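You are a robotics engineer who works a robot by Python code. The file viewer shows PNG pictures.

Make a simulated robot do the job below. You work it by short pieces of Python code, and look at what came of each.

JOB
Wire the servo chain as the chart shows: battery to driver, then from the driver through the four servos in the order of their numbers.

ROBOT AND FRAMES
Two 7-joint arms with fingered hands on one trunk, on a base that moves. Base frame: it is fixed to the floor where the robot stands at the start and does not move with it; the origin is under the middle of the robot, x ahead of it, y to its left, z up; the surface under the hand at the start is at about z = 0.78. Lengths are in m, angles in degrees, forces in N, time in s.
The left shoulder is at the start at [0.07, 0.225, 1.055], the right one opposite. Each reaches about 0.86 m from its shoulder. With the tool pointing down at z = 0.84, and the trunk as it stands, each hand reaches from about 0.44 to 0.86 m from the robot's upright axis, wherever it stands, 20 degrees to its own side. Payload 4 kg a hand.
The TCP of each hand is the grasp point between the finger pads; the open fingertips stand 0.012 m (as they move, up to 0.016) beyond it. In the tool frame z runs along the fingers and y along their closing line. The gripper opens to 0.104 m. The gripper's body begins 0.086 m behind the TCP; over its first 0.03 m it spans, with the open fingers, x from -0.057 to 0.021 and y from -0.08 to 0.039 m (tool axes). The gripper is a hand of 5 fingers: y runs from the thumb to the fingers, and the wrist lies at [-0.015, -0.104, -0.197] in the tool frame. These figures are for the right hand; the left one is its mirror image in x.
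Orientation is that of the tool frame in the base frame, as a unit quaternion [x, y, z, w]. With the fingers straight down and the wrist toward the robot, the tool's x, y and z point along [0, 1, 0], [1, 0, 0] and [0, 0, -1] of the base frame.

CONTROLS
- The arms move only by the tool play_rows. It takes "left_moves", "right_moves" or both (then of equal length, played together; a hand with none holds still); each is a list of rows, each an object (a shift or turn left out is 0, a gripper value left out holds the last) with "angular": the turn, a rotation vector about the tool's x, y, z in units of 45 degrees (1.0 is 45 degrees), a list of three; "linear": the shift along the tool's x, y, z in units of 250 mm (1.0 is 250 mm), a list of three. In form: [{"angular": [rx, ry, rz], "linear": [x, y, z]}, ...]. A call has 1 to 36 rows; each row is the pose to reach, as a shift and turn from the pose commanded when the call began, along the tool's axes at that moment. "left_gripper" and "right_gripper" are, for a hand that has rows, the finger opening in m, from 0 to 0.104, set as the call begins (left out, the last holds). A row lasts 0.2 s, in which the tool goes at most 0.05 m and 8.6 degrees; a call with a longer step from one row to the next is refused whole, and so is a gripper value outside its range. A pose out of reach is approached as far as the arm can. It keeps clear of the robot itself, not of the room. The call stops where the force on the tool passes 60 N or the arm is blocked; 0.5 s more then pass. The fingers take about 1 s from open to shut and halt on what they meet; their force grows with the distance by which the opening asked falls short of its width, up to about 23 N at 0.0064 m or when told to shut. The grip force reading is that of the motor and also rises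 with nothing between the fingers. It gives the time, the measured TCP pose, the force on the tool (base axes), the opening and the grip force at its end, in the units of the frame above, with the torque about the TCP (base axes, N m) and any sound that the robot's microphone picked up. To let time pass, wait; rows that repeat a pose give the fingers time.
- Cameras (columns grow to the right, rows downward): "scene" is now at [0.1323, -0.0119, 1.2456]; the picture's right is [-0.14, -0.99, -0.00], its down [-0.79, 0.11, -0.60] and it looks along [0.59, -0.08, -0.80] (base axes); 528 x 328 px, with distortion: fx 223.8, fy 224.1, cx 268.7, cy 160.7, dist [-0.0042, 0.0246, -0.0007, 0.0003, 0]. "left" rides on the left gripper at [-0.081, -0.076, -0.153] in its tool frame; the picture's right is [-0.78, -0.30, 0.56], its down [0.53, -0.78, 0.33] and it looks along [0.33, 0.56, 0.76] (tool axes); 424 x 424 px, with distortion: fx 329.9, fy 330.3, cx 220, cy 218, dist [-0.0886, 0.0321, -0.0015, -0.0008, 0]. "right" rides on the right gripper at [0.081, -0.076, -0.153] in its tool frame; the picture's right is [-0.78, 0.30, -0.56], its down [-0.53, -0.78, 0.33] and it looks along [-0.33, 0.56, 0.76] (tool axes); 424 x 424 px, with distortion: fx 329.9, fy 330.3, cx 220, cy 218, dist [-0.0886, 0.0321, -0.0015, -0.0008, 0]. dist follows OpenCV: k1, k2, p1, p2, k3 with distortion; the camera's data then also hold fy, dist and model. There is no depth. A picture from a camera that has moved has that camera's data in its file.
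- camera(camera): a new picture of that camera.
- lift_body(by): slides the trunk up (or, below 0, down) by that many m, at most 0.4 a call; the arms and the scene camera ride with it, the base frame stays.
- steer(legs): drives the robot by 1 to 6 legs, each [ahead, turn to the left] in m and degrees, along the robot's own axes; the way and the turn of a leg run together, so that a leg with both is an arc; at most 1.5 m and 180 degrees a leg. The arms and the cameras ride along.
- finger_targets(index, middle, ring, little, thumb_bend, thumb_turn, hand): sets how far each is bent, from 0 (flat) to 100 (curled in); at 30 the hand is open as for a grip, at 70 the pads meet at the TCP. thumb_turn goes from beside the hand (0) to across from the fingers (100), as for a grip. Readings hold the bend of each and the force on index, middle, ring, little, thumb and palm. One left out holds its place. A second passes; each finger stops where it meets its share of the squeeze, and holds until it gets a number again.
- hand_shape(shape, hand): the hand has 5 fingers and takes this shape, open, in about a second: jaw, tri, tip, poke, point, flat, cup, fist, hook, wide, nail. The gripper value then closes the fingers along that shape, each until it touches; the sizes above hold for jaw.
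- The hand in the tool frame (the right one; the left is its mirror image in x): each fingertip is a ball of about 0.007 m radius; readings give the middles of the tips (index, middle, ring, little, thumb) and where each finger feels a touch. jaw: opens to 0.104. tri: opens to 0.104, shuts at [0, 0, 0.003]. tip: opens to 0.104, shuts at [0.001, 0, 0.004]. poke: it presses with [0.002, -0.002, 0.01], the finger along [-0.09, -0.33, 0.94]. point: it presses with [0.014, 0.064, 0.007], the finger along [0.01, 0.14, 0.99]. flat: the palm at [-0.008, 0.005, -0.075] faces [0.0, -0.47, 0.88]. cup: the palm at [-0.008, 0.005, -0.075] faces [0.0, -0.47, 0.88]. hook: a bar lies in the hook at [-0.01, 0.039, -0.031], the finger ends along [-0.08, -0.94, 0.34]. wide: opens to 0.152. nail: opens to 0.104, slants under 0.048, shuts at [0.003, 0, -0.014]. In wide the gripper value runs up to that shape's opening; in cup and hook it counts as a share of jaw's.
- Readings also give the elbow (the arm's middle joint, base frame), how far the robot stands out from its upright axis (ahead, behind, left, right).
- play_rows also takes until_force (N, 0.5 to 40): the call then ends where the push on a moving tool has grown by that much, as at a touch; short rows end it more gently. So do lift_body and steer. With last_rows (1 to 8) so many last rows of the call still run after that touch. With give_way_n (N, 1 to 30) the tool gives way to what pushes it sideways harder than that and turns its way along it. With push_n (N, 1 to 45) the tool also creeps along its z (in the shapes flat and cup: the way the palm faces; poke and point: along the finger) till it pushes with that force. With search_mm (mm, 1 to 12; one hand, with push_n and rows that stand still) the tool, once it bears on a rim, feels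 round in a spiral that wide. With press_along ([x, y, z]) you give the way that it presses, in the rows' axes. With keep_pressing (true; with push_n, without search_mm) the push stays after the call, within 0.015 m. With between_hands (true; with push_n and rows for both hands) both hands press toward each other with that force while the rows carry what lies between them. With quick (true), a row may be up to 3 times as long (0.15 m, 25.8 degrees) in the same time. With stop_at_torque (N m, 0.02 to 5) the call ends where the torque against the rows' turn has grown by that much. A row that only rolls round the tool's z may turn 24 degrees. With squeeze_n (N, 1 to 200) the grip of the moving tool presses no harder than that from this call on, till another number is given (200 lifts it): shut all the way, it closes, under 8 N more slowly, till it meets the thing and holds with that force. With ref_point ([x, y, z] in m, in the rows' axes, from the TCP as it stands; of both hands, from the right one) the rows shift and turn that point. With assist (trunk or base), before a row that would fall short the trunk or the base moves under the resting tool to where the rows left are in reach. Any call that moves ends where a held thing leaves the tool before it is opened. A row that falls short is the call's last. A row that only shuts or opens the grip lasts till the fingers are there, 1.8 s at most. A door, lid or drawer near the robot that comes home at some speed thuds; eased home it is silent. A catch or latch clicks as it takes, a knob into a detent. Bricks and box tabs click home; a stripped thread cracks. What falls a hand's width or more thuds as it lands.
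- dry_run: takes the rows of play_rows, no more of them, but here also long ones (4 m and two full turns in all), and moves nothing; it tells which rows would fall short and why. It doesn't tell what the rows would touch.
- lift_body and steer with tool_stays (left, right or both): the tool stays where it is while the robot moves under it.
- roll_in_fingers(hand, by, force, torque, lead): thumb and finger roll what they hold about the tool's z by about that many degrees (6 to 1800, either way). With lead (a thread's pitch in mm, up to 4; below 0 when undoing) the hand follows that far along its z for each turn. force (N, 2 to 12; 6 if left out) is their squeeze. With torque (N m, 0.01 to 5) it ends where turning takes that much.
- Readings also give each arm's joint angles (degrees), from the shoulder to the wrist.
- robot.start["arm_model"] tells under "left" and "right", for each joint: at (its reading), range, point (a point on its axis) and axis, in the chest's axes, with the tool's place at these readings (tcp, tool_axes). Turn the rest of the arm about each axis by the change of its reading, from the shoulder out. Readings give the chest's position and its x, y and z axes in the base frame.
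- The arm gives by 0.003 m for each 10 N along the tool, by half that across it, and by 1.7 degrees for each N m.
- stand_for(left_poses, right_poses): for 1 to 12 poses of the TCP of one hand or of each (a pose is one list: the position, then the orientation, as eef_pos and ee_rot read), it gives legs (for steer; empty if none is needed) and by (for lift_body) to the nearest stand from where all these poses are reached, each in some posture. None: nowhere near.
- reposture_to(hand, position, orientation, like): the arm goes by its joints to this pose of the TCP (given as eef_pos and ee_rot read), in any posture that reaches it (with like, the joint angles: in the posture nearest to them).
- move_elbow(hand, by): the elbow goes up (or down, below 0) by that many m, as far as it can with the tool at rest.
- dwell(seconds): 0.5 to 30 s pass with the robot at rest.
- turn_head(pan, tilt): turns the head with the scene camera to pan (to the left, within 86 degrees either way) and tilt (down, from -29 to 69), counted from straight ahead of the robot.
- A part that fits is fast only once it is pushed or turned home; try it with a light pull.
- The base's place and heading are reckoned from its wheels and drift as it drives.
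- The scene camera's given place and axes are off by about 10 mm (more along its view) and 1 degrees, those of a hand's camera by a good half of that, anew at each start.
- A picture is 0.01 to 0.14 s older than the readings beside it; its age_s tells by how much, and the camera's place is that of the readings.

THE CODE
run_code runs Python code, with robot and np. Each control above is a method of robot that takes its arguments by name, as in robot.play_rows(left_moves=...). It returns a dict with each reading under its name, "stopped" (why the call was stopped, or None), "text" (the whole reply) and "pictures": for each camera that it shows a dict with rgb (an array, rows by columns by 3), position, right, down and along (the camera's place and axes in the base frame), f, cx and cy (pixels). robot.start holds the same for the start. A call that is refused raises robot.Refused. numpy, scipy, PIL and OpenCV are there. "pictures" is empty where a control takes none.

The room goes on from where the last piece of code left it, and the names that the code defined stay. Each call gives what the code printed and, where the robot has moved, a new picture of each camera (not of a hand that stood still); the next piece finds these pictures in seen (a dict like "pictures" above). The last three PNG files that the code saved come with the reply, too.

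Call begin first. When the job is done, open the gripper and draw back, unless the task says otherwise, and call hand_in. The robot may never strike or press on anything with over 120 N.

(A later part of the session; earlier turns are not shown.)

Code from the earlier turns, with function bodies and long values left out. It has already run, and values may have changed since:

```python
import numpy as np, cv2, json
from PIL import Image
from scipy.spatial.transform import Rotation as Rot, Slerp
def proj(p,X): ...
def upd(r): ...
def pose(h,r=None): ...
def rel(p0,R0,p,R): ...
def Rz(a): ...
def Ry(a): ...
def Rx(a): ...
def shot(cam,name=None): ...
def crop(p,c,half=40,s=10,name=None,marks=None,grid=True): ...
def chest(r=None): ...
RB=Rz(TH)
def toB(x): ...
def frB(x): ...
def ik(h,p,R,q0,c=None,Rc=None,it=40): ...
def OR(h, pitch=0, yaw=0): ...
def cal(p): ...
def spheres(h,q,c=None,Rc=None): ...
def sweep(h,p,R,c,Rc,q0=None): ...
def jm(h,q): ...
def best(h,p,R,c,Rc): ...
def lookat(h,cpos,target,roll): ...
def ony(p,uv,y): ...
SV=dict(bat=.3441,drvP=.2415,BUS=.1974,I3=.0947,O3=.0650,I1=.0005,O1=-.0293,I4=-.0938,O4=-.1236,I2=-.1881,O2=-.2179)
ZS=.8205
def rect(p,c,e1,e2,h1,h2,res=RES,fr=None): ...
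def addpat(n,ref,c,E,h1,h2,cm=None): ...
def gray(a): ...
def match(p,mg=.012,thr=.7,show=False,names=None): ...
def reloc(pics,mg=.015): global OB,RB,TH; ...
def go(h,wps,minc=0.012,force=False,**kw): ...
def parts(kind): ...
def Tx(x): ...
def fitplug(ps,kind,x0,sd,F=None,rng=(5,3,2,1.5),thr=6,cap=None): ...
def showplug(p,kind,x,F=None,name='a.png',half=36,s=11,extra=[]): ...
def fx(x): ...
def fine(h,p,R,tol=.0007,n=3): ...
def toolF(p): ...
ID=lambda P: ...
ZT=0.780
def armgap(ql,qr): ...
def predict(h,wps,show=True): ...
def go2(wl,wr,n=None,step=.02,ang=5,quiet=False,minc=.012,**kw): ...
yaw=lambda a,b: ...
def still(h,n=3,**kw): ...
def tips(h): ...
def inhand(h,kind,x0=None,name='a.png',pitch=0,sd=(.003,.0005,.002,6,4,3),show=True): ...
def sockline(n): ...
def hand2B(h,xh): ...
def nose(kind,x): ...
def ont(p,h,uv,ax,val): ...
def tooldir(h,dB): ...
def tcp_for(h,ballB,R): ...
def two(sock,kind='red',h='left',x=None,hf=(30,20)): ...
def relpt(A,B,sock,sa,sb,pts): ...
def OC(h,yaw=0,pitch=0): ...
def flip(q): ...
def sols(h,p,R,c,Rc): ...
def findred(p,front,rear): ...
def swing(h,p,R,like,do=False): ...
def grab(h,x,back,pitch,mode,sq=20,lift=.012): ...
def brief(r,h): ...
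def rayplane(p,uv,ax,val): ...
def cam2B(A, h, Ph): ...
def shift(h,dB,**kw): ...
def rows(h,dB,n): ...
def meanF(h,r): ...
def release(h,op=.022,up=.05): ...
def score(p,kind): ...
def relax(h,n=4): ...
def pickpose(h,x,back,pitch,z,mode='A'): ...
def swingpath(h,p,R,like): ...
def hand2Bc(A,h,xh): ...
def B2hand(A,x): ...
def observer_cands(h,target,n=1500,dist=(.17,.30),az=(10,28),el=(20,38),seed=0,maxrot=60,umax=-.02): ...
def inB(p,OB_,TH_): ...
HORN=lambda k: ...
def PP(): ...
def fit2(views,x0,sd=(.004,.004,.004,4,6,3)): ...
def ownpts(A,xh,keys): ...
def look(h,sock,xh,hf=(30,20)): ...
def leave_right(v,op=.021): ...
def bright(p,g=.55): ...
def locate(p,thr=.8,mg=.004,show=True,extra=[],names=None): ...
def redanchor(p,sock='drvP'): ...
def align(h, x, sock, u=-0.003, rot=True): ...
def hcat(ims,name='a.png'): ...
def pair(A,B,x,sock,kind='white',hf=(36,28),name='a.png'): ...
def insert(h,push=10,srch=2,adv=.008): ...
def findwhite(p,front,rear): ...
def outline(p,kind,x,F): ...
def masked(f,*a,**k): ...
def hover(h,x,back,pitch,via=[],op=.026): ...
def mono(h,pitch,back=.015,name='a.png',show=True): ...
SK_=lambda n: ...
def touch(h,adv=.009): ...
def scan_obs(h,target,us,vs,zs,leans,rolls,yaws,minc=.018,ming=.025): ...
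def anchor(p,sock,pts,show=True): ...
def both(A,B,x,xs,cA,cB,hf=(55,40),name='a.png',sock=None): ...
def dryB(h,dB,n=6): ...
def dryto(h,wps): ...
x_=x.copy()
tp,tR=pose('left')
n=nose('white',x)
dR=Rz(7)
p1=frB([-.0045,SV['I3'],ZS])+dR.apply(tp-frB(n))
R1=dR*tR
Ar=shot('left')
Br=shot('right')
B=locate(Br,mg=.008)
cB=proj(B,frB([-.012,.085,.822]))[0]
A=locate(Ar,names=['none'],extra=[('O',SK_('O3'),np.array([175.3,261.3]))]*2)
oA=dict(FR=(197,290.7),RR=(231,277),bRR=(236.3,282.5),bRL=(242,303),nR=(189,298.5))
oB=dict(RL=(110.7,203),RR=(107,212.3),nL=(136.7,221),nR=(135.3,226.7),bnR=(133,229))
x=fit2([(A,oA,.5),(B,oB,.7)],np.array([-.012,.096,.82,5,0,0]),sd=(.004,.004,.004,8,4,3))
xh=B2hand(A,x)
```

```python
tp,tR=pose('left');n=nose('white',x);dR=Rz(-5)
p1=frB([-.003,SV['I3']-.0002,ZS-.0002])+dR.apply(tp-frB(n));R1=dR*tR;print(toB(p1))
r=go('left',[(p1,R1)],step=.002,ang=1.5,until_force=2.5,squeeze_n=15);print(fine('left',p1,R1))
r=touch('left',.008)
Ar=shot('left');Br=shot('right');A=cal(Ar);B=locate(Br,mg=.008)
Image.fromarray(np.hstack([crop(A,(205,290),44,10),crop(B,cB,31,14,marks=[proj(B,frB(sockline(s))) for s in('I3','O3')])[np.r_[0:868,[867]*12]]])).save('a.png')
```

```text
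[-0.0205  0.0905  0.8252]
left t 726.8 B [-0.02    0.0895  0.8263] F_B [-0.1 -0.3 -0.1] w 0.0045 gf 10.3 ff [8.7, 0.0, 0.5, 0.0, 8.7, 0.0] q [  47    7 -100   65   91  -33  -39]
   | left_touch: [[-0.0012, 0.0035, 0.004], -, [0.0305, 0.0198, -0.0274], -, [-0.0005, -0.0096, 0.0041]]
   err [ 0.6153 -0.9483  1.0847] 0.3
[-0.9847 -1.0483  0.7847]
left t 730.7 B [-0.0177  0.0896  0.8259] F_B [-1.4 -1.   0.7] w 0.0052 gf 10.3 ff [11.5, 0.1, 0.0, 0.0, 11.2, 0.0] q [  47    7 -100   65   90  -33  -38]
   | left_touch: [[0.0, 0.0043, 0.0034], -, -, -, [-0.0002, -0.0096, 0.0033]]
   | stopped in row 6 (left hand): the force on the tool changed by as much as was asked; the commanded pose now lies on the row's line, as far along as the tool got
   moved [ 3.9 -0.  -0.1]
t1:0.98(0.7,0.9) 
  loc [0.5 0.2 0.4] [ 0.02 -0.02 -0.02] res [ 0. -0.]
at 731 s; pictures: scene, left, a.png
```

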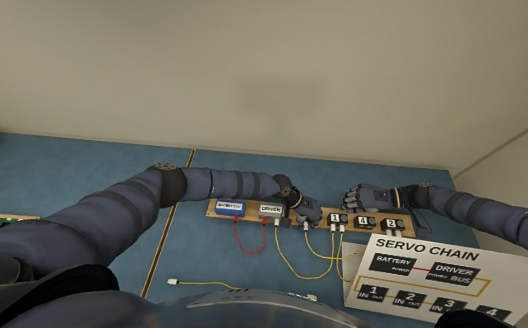

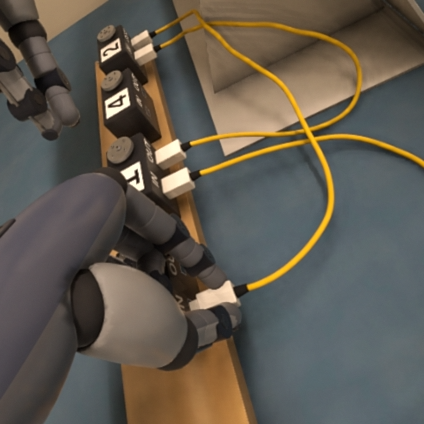

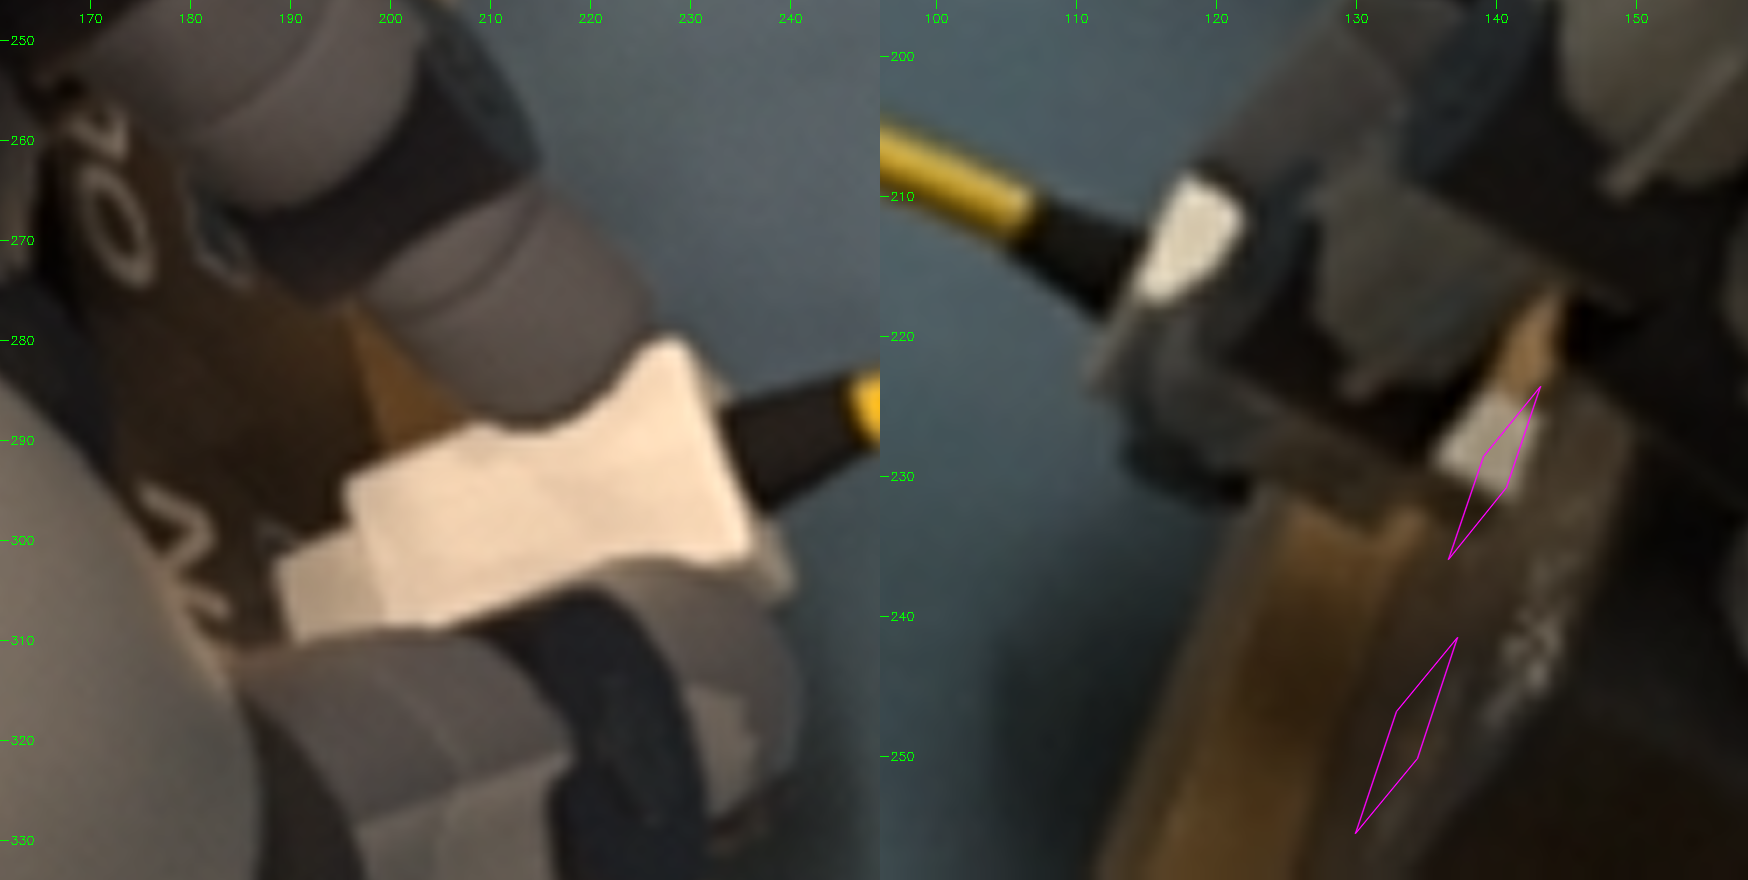

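```python
p0=toB(pose('left')[0])
r=upd(robot.play_rows(**rows('left',[0,-.0004,-.0006],2)))
r=still('left',8,push_n=7,press_along=tooldir('left',[1,0,0]));brief(r,'left');print('   moved',((toB(pose('left')[0])-p0)*1000).round(1))
print([l for l in r['text'].split('\n') if 'heard' in l or 'left_torque' in l])
Ar=shot('left');Br=shot('right');A=cal(Ar);B=locate(Br,mg=.008)
Image.fromarray(np.hstack([crop(A,(205,290),44,10),crop(B,cB,31,14,marks=[proj(B,frB(sockline(s))) for s in('I3','O3')])[np.r_[0:868,[867]*12]]])).save('a.png')
```

```text
left t 733.3 B [-0.0148  0.0904  0.8256] F_B [-7.3  1.   2.1] w 0.0053 gf 15.5 ff [14.4, 2.0, 0.0, 0.0, 15.2, 0.0] q [ 47   7 -99  64  91 -33 -40]
   | left_mean force: [-5.35, -0.09, 1.31]
   | left_touch: [[-0.002, 0.0039, 0.0042], [0.0147, 0.0267, -0.027], -, -, [-0.0021, -0.0101, 0.0043]]
   moved [ 2.8  0.8 -0.3]
['left_torque: [-0.04, -0.04, 0.03]']
t1:0.98(0.2,1.2) 
  loc [ 0.9 -0.1  0.3] [ 0.01 -0.03 -0.03] res [0. 0.]
at 733 s; pictures: scene, a.png
```

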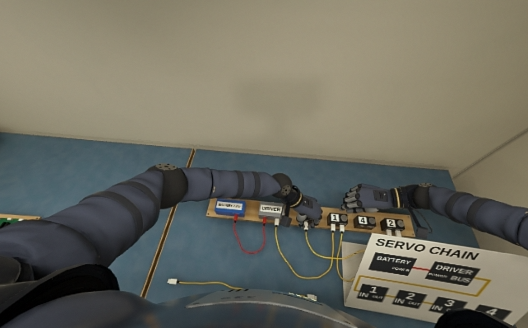

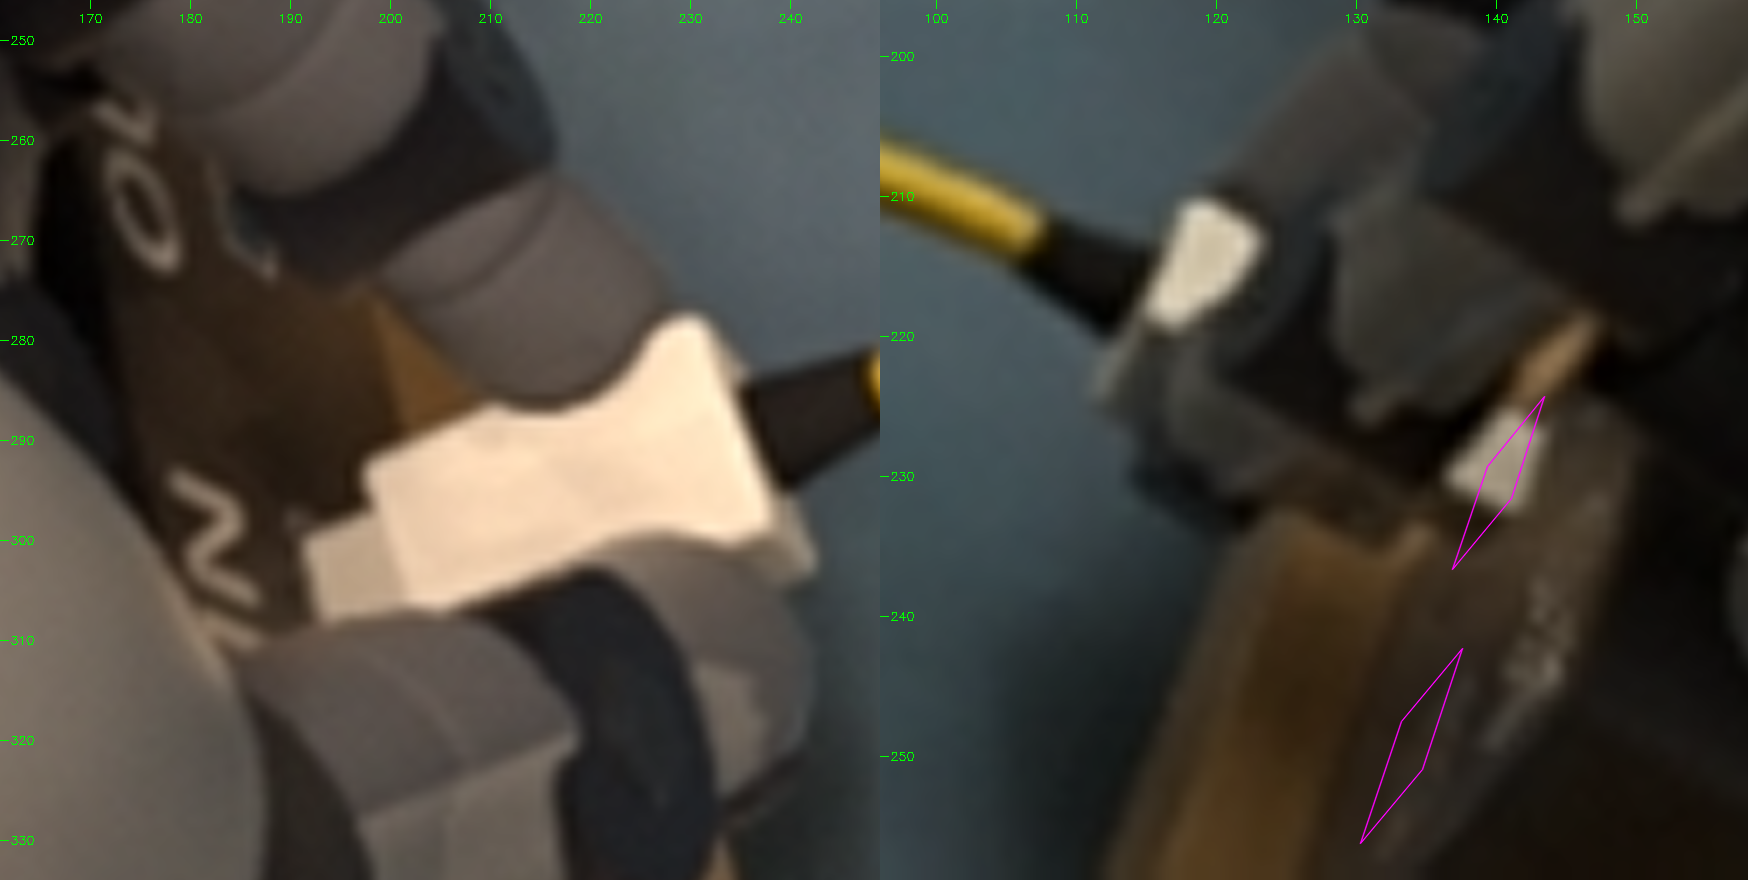

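```python
p0=toB(pose('left')[0])
tp,tR=pose('left');piv=tp+tR.apply([-.001,-.003,.0035]);dR=RB*Ry(-3)*RB.inv()
p1=piv+dR.apply(tp-piv)+RB.apply([-.002,0,0]);R1=dR*tR
r=go('left',[(p1,R1)],step=.002,ang=1,grip=0.,squeeze_n=200);tips('left')
r=still('left',8,push_n=8,press_along=tooldir('left',[1,0,0]));brief(r,'left');print('   moved',((toB(pose('left')[0])-p0)*1000).round(1))
print([l for l in r['text'].split('\n') if 'heard' in l or 'left_torque' in l]);tips('left')
Ar=shot('left');Br=shot('right');A=cal(Ar);B=locate(Br,mg=.008)
Image.fromarray(np.hstack([crop(A,(205,290),44,10),crop(B,cB,31,14,marks=[proj(B,frB(sockline(s))) for s in('I3','O3')])[np.r_[0:868,[867]*12]]])).save('a.png')
```

```text
left t 734.2 B [-0.017   0.0902  0.8242] F_B [-5.5 -0.7  0.5] w 0.0044 gf 22.6 ff [23.5, 0.0, 0.0, 0.0, 23.1, 0.0] q [  47    7 -101   67   85  -30  -34]
   | left_touch: [[-0.0013, 0.005, 0.0041], -, -, -, [-0.001, -0.0095, 0.0032]]
   err [ 0.0515 -0.2078 -1.4924] 0.3
   tips [-0.0016, 0.0082, 0.0036] [-0.0012, -0.0143, 0.0022] bend [68.0, 100.0, 100.0, 100.0, 66.0, 100.0]
left t 736.0 B [-0.0164  0.0894  0.8246] F_B [-7.8 -1.3 -0.2] w 0.0044 gf 22.6 ff [23.3, 0.1, 0.1, 0.1, 23.0, 0.0] q [  47    7 -101   66   86  -31  -35]
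   | left_mean force: [-6.65, -1.4, 0.61]
   | left_touch: [[-0.0011, 0.0046, 0.0042], -, -, -, [-0.0007, -0.0091, 0.0039]]
   moved [-1.5 -1.  -1. ]
['left_torque: [-0.03, 0.03, 0.0]']
   tips [-0.0016, 0.0082, 0.0036] [-0.0012, -0.0143, 0.0022] bend [68.0, 100.0, 100.0, 100.0, 66.0, 100.0]
t1:0.98(0.3,1.1) 
  loc [ 0.8 -0.1  0.3] [ 0.01 -0.03 -0.03] res [0. 0.]
at 736 s; pictures: scene, a.png
```

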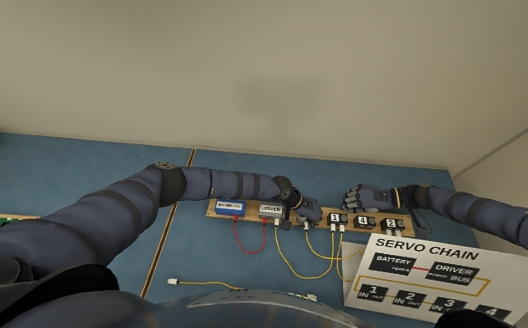

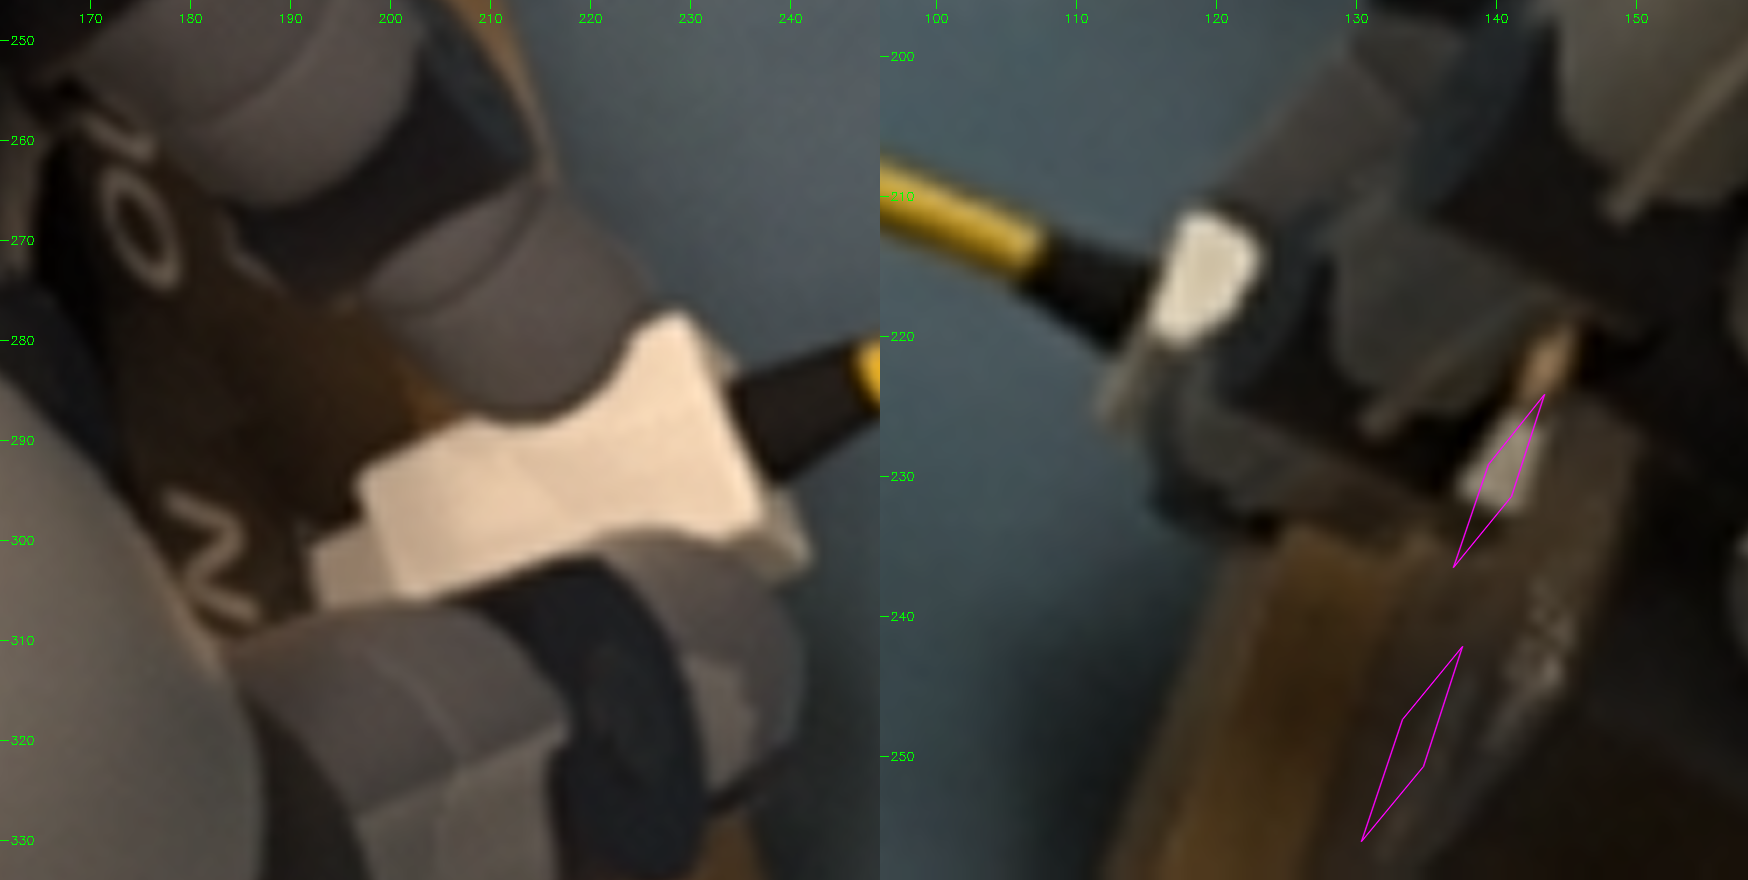

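```python
A=locate(Ar,names=['none'],extra=[('c',SK_('I3')+[0,-.0063,.0036],np.array([189.7,297.3]))]*2)
oA=dict(FR=(196.3,293),RR=(229,276.7),bRR=(235,282),bRL=(242.5,302))
oB=dict(RL=(118,210.7),RR=(115,220),bRR=(111,226))
x=fit2([(A,oA,.5),(B,oB,.7)],np.array([-.0045,.0947,.8205,3,-3,0]),sd=(.002,.001,.001,8,6,3));print(fx(x),nose('white',x)*1000)
both(A,B,x,None,(205,290),cB,hf=(44,31),sock='I3')
```

```text
loc [-0.9  1.8 -1.2] [0.06 0.06 0.01] res [0. 0. 0. 0.]
  res [-0.3  0.5  0.5 -0.2 -0.9 -0.5 -0.4  0.5 -0.4 -0.2 -0.8 -0.5 -0.8 -0.3]
pos [ -4.4  94.4 819.3] ypr [ 4.2 -3.4  4.3] [  2.4004  94.9199 819.7375]
at 736 s; pictures: a.png
```

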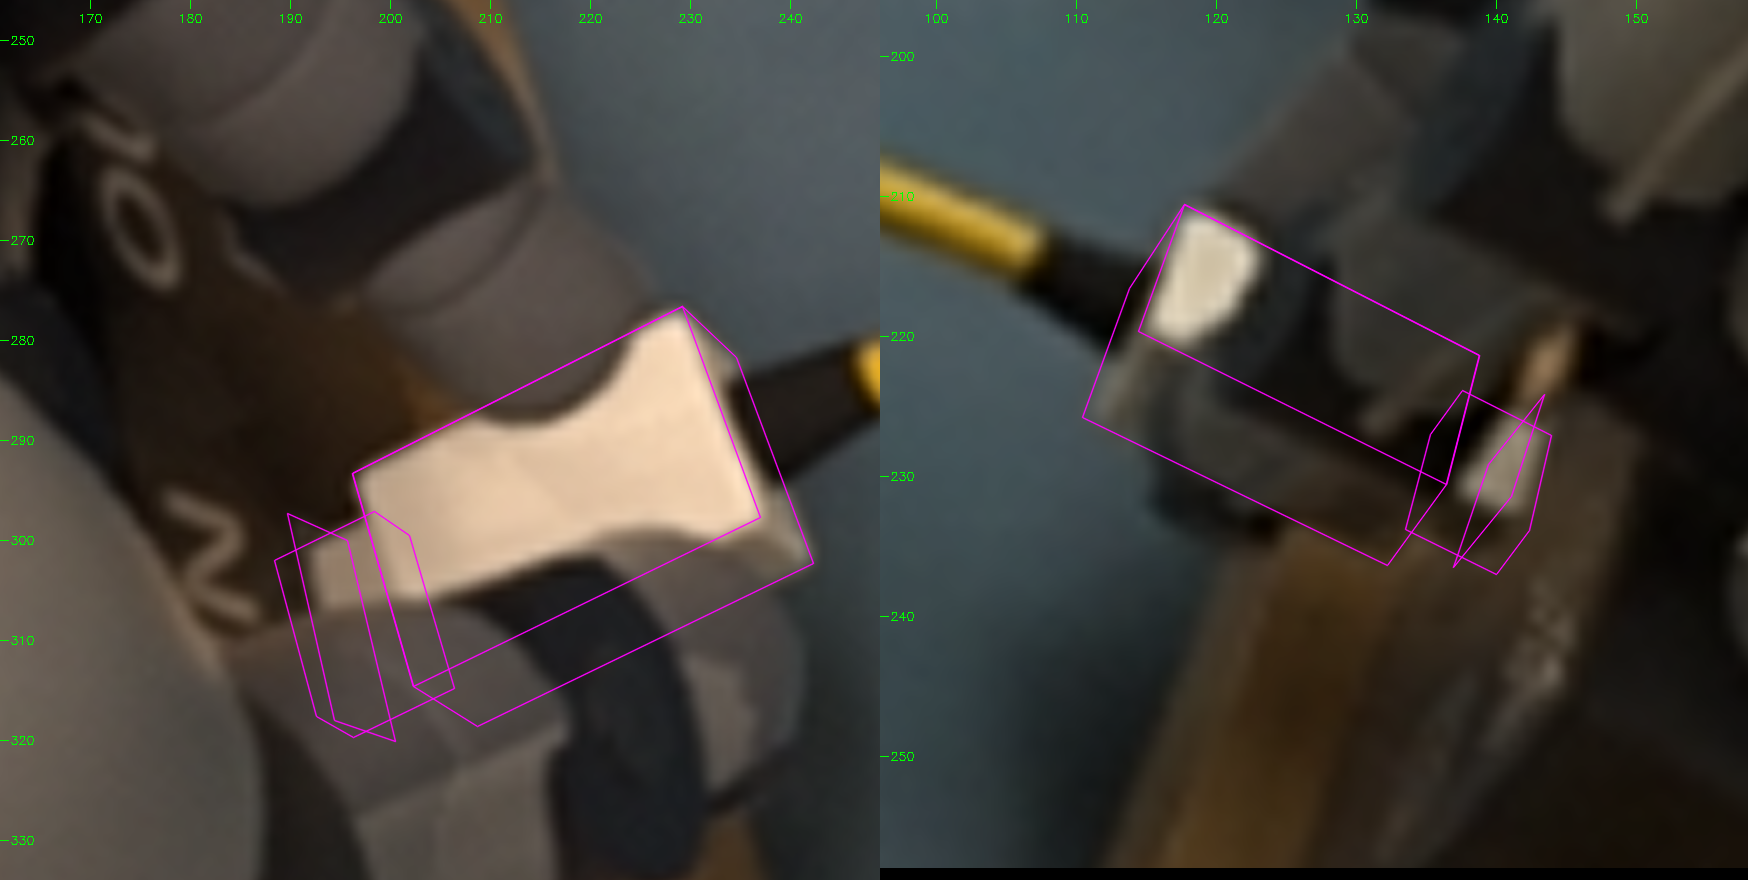

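```python
p0=toB(pose('left')[0])
tp,tR=pose('left');piv=frB([0.0,SV['I3'],ZS])+(cal(Ar)['position']-A['position'])
dR=RB*Rot.from_euler('ZYX',[4.2,-2.5,3],degrees=True).inv()*RB.inv()
rv=dR.as_rotvec();rws=[]
for k in (1,2,3,4,5,5,5,5,5,5,5,5):
    d=Rot.from_rotvec(rv*k/5);rws.append(rel(tp,tR,piv+d.apply(tp-piv)+[0,0,.0005*k/5],d*tR))
r=upd(robot.play_rows(left_moves=rws,push_n=9,press_along=tooldir('left',[1,0,0])));brief(r,'left');print('   moved',((toB(pose('left')[0])-p0)*1000).round(1))
print([l for l in r['text'].split('\n') if 'heard' in l or 'left_torque' in l]);tips('left')
Ar=shot('left');Br=shot('right');A=cal(Ar);B=locate(Br,mg=.008)
Image.fromarray(np.hstack([crop(A,(205,290),44,10),crop(B,cB,31,14,marks=[proj(B,frB(sockline(s))) for s in('I3','O3')])[np.r_[0:868,[867]*12]]])).save('a.png')
```

```text
left t 738.6 B [-0.0143  0.0909  0.8244] F_B [-9.1  0.5  1.3] w 0.0058 gf 23.2 ff [24.1, 0.0, 0.0, 0.1, 24.4, 0.0] q [ 45   7 -95  61  96 -36 -52]
   | left_mean force: [-8.48, -0.72, 0.96]
   | left_touch: [[-0.0009, 0.0043, 0.0035], -, -, -, [0.0005, -0.011, 0.0033]]
   moved [ 2.   1.4 -0.2]
['left_torque: [-0.01, 0.05, 0.05]']
   tips [-0.0005, 0.0068, 0.0044] [0.0002, -0.0141, 0.0031] bend [70.0, 100.0, 100.0, 100.0, 65.0, 100.0]
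t1:0.98(0.2,1.2) 
  loc [ 0.9 -0.1  0.3] [ 0.01 -0.03 -0.03] res [0. 0.]
at 739 s; pictures: scene, left, a.png
```

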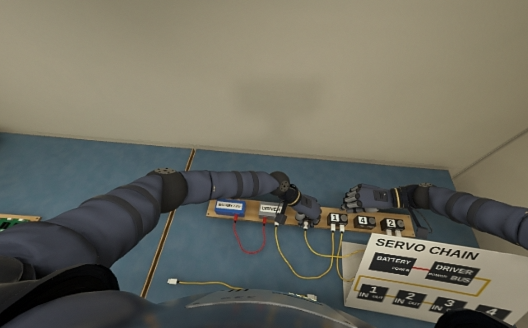

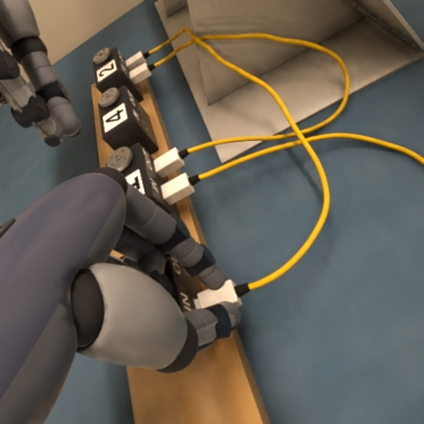

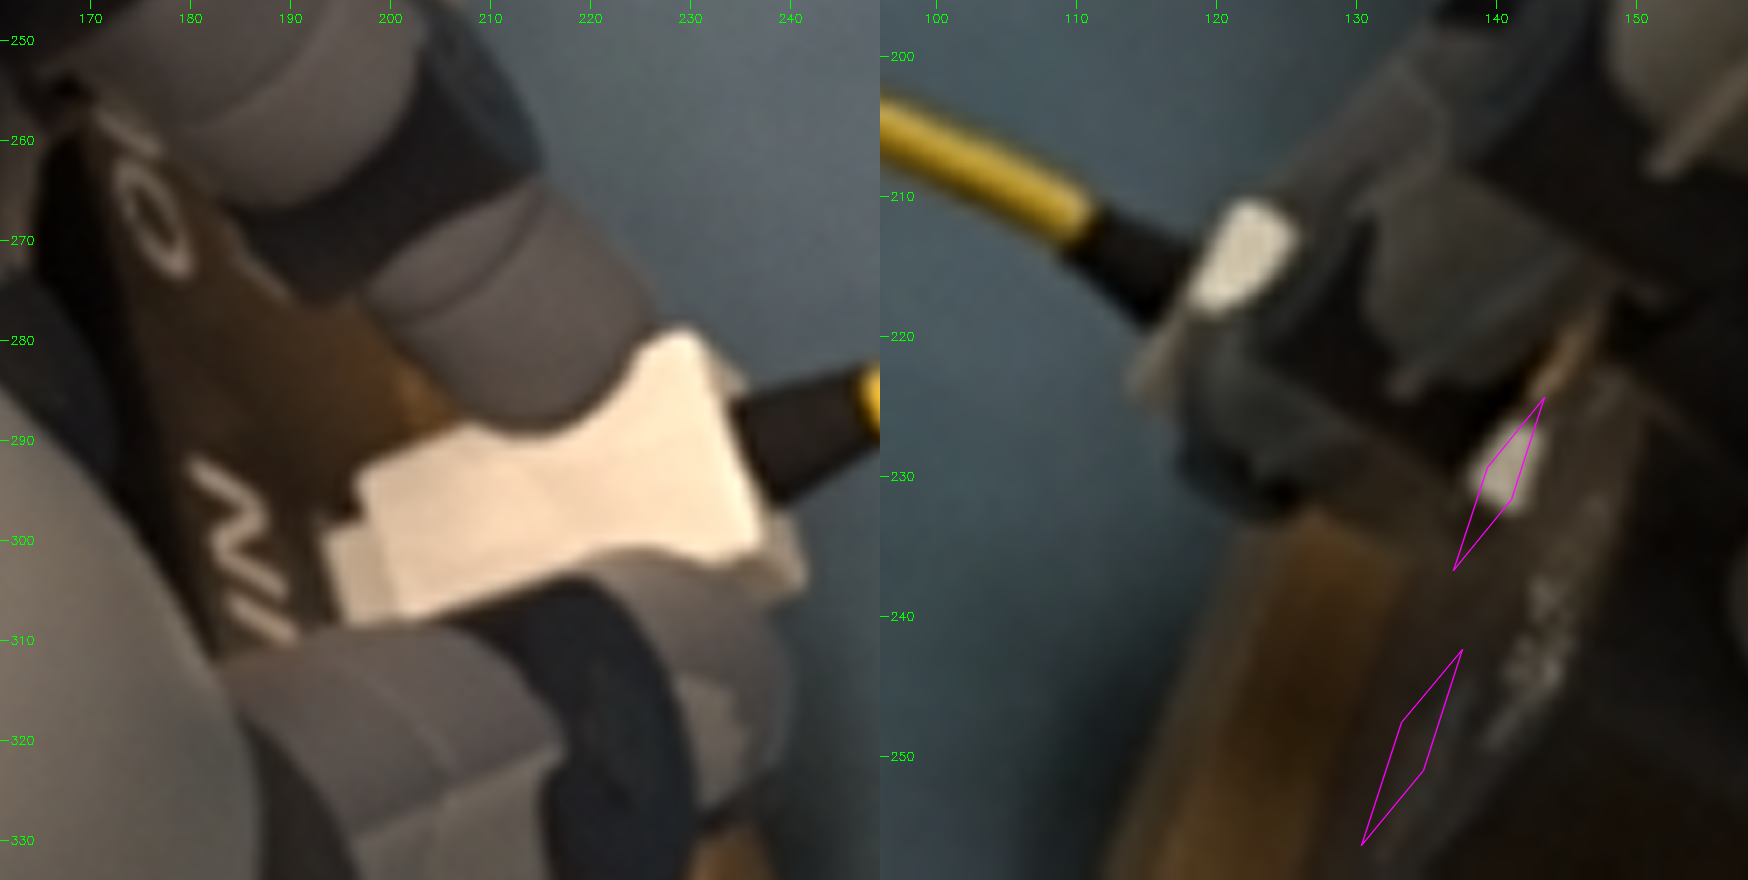

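```python
p0=toB(pose('left')[0])
r=still('left',12,push_n=13,press_along=tooldir('left',[1,0,0]));brief(r,'left');print('   moved',((toB(pose('left')[0])-p0)*1000).round(1))
print([l for l in r['text'].split('\n') if 'heard' in l or 'left_torque' in l]);tips('left')
Ar=shot('left');Br=shot('right');A=cal(Ar);B=locate(Br,mg=.008)
Image.fromarray(np.hstack([crop(A,(205,290),44,10),crop(B,cB,31,14,marks=[proj(B,frB(sockline(s))) for s in('I3','O3')])[np.r_[0:868,[867]*12]]])).save('a.png')
```

```text
left t 741.2 B [-0.0102  0.091   0.826 ] F_B [-13.4   0.    1.8] w 0.005 gf 23.0 ff [23.5, 0.0, 0.1, 0.0, 22.6, 0.0] q [ 45   6 -94  60  97 -37 -54]
   | left_mean force: [-10.88, -1.17, 1.71]
   | left_touch: [[-0.0019, 0.0038, 0.0039], -, -, -, [-0.0012, -0.0097, 0.0024]]
   | heard: snap
   moved [4.2 0.1 1.6]
['left_torque: [-0.02, 0.08, 0.06]', 'heard: snap']
   tips [-0.0018, 0.0074, 0.0042] [-0.0008, -0.0141, 0.0031] bend [69.0, 100.0, 100.0, 100.0, 65.0, 100.0]
t1:0.98(1.1,-0.5) 
  loc [-0.6  0.6  0.3] [0.03 0.02 0.03] res [-0. -0.]
at 741 s; pictures: scene, left, a.png
```

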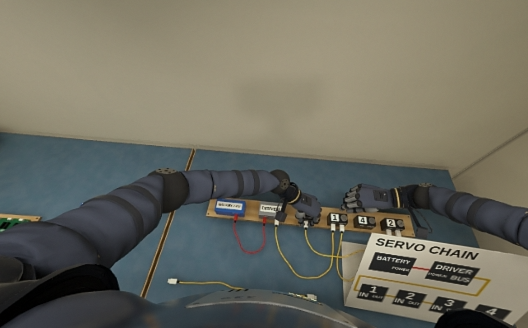

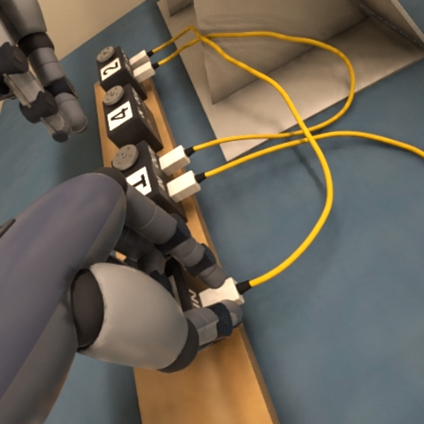

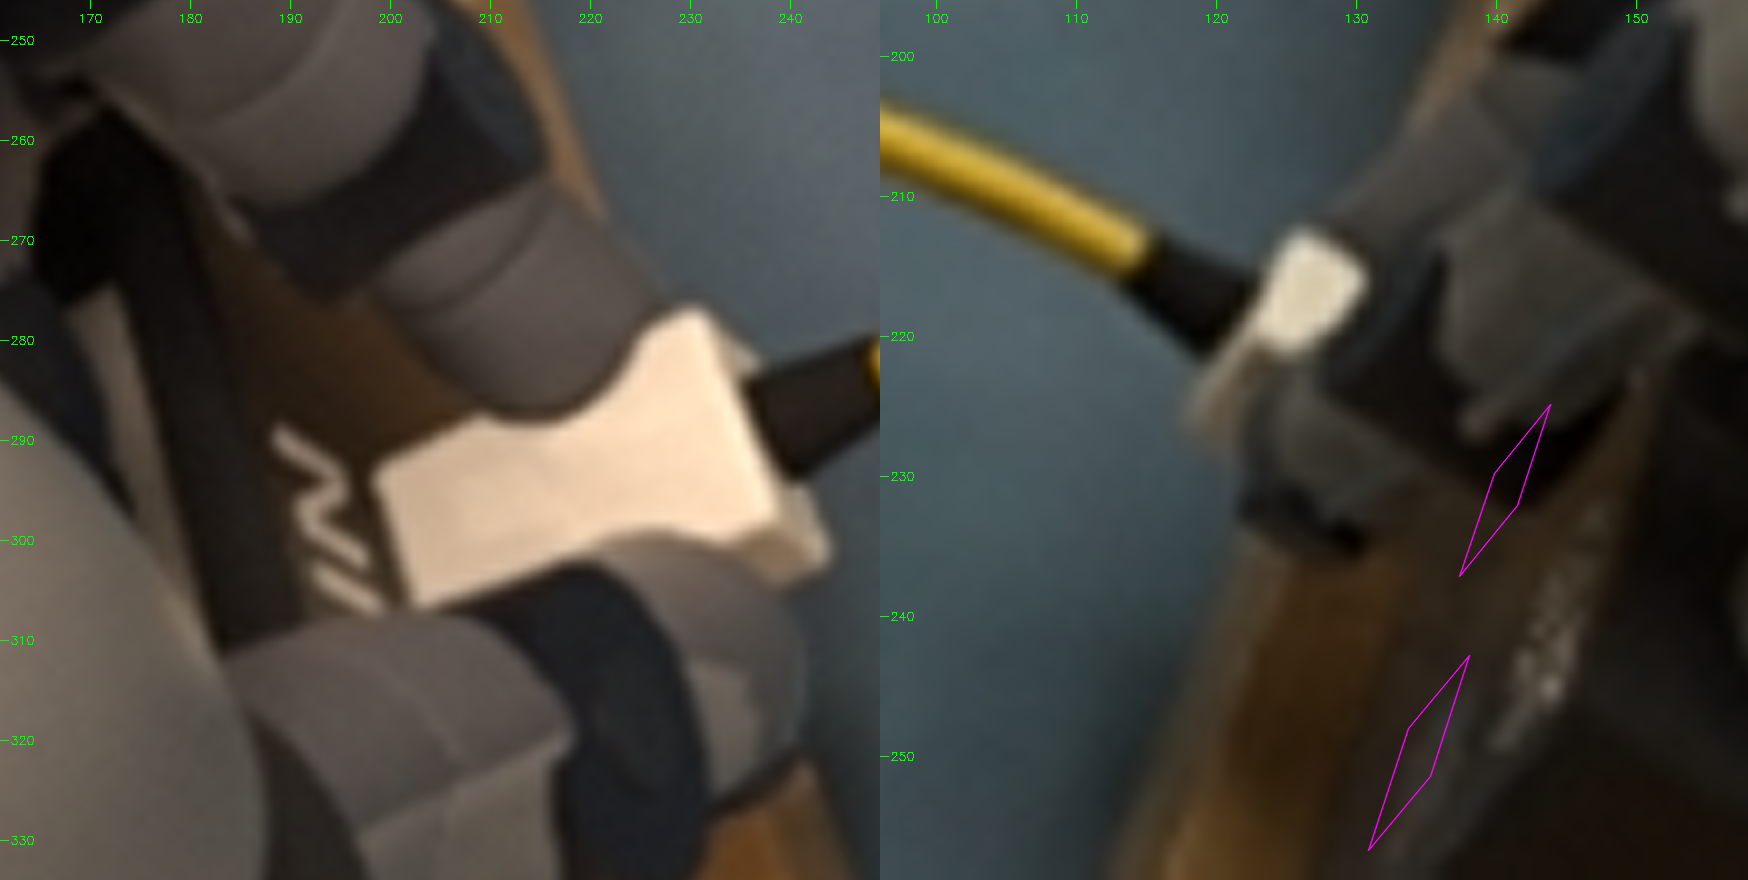

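```python
release('left',op=.018,up=.08)
r=go('left',[(frB([-.02,.25,.98]),OR('left',14,5))],step=.025,ang=6)
r=go('right',[(frB([.03,-.02,.94]),RB*Rx(15)*RB.inv()*OR('right',10,0)),(frB([.0,.04,1.0]),OR('right',21,0))],step=.02,ang=5)
A=cal(shot('left'));B=cal(shot('right'))
Image.fromarray(np.hstack([A['rgb'],B['rgb']])).resize((1696,848),Image.LANCZOS).save('a.png')
```

```text
F [-1.8  0.3  0.8] [-0.0117  0.0918  0.8271]
left t 748.0 B [-0.0112  0.0917  0.8248] F_B [0.2 0.4 0. ] w 0.0198 gf 0.1 ff [0.0, 0.0, 0.1, 0.1, 0.0, 0.1] q [ 45   7 -95  62  96 -36 -51]
   | left_mean force: [-0.53, -0.01, 0.27]
left t 753.1 B [-0.0179  0.2514  0.9816] F_B [-0.4  0.8  0.1] w 0.0198 gf 0.1 ff [0.1, 0.0, 0.1, 0.1, 0.0, 0.0] q [ 62  42 -97 106  92 -42 -28]
   err [1.9169 1.6595 1.6079] 0.15
right t 755.3 B [-0.0005  0.0392  1.0009] F_B [-0.9  0.7 -0.2] w 0.0121 gf 0.1 ff [0.0, 0.0, 0.0, 0.0, 0.0, 0.0] q [  86   47 -126   98  -44   44  113]
   err [-0.3626 -0.8425  0.9079] 0.33
at 755 s; pictures: scene, right, left, a.png
```

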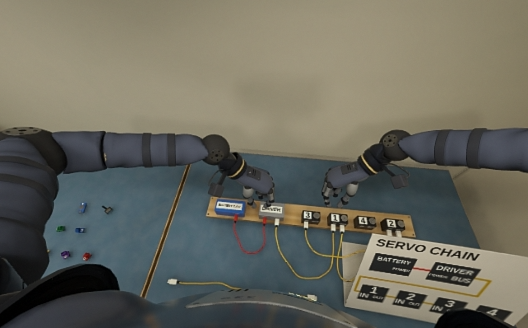

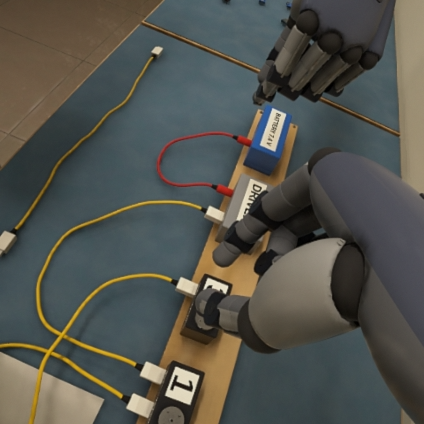

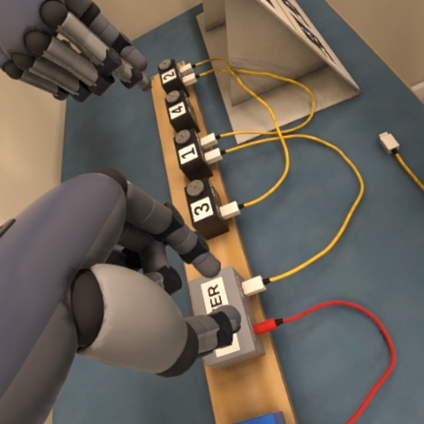

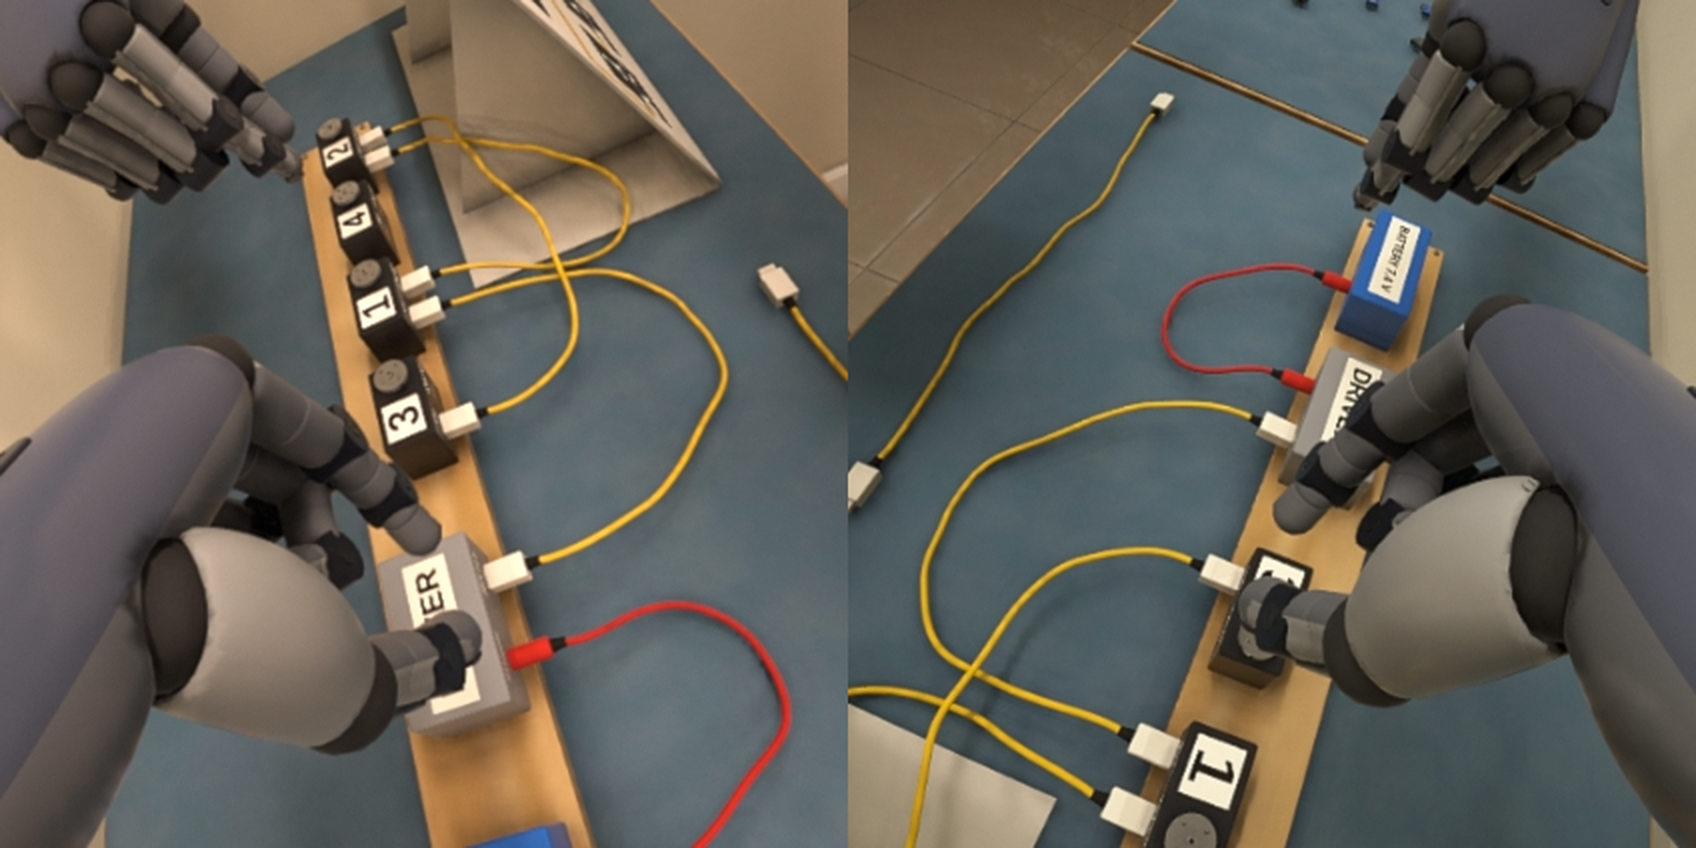

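```python
A=locate(shot('left'),mg=.008);B=locate(shot('right'),mg=.008)
xR=findwhite(A,(385.5,136),(393,149));print(fx(xR))
xL=findwhite(B,(159,47.5),(154.5,55));print(fx(xL))
hcat([showplug(A,'white',xR,name=None,half=20,s=12),showplug(B,'white',xL,name=None,half=20,s=12)],'a.png')
c,Rc=chest();print(toB(c))
for back in (0,.06,.1,.15):
  for dz in (0,-.08):
    c2=c-RB.apply([back,0,0])+[0,0,dz];print('back',back,dz)
    for h,xx,le in (('left',xL,13),('right',xR,19),('right',xR+[0,.1,0,0,0,0],19)):
        p_,R_=pickpose(h,xx,.016,le,ZT+.01);print('  ',h,sols(h,p_,R_,c2,Rc))
```

```text
drvR:0.96(-0.6,-0.3) t3:0.98(-0.5,-0.3) t1:0.98(-1.0,-0.2) 
  loc [-0.2 -0.3  0.1] [-0.04  0.01 -0.01] res [ 0.  -0.1  0.   0.1 -0.  -0.1]
batL:0.96(-0.7,-0.7) batR:0.98(-0.1,-0.9) t1:0.98(-0.3,-1.0) 
  loc [-0.7 -0.1  0. ] [-0.02  0.05 -0.02] res [-0.   0.1  0.  -0.1 -0.1  0. ]
pos [-226.8   58.6  784.2] ypr [-90.5  -0.   -0. ]
pos [-232.6  534.1  784.2] ypr [93.5  0.   0. ]
[-0.3764  0.1998  1.3996]
back 0 0
   left [([-33, 63, -52, 100, -73, -33, 146], {}), ([-37, 61, -46, 100, 106, 31, -36], {})]
   right [([4, 47, -100, 104, -53, -57, 133], {'palm': 0.032, 'fing': 0.037}), ([-41, 32, -37, 104, 126, 24, -83], {'palm': 0.032, 'fing': 0.037})]
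   right [([6, 31, -102, 100, -45, -66, 126], {}), ([-40, 15, -39, 100, 126, 27, -98], {})]
back 0 -0.08
   left [([-5, 79, -91, 117, -64, -49, 147], {}), ([-15, 79, -80, 117, 115, 47, -34], {})]
   right [([-43, 43, -43, 122, -47, -37, 94], {'palm': 0.032, 'fing': 0.037}), ([-40, 45, -46, 122, 132, 39, -83], {'palm': 0.032, 'fing': 0.037})]
   right [([9, 35, -104, 118, -41, -76, 117], {}), ([-38, 26, -51, 118, 132, 45, -98], {})]
back 0.06 0
   left [([-4, 67, -80, 100, -61, -37, 146], {}), ([-39, 55, -30, 100, 124, 18, -59], {})]
   right [([8, 47, -95, 104, -45, -51, 128], {'palm': 0.032, 'fing': 0.037}), ([-26, 38, -49, 104, 138, 31, -82], {'palm': 0.032, 'fing': 0.037})]
   right [([11, 32, -97, 100, -38, -61, 121], {}), ([-29, 19, -44, 100, 139, 33, -101], {})]
back 0.06 -0.08
   left [([12, 79, -98, 117, -54, -43, 142], {}), ([-38, 75, -41, 117, 128, 33, -50], {})]
   right [([-43, 32, -28, 122, -21, -33, 62], {'palm': 0.032, 'fing': 0.037}), ([-4, 54, -79, 122, 141, 53, -69], {'palm': 0.032, 'fing': 0.037})]
   right [([14, 36, -99, 117, -33, -71, 114], {}), ([-16, 33, -65, 117, 143, 56, -90], {})]
back 0.1 0
   left [([8, 67, -89, 99, -54, -36, 144], {}), ([-30, 57, -36, 99, 136, 19, -66], {})]
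   right [([11, 46, -92, 103, -39, -47, 125], {'palm': 0.032, 'fing': 0.037}), ([9, 46, -89, 103, 141, 46, -57], {'palm': 0.032, 'fing': 0.037})]
   right [([13, 32, -94, 99, -33, -57, 118], {}), ([-9, 28, -64, 99, 144, 45, -84], {})]
back 0.1 -0.08
   left [([14, 78, -93, 116, -46, -38, 137], {}), ([-25, 75, -48, 116, 138, 31, -56], {})]
   right [([-41, 19, -17, 120, 0, -35, 33], {'palm': 0.032, 'fing': 0.037}), ([26, 53, -106, 120, 148, 59, -56], {'palm': 0.032, 'fing': 0.037})]
   right [([17, 36, -95, 116, -27, -68, 111], {}), ([-7, 33, -68, 116, 150, 58, -90], {})]
back 0.15 0
   left [([11, 65, -84, 96, -46, -29, 137], {}), ([-5, 63, -62, 96, 139, 24, -56], {})]
   right [([15, 45, -88, 100, -32, -43, 119], {'palm': 0.032, 'fing': 0.037}), ([28, 44, -105, 100, 147, 48, -49], {'palm': 0.032, 'fing': 0.037})]
   right [([17, 31, -91, 96, -27, -53, 115], {}), ([2, 29, -70, 96, 151, 46, -82], {})]
back 0.15 -0.08
   left [([18, 76, -88, 113, -35, -33, 128], {}), ([47, 74, -122, 113, 141, 38, -41], {})]
   right [([19, 53, -89, 117, -23, -51, 112], {'palm': 0.032, 'fing': 0.037}), ([47, 48, -123, 117, 155, 59, -47], {'palm': 0.032, 'fing': 0.037})]
   right [([21, 36, -91, 113, -20, -64, 108], {}), ([0, 32, -66, 113, 159, 57, -93], {})]
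at 755 s; pictures: a.png
```

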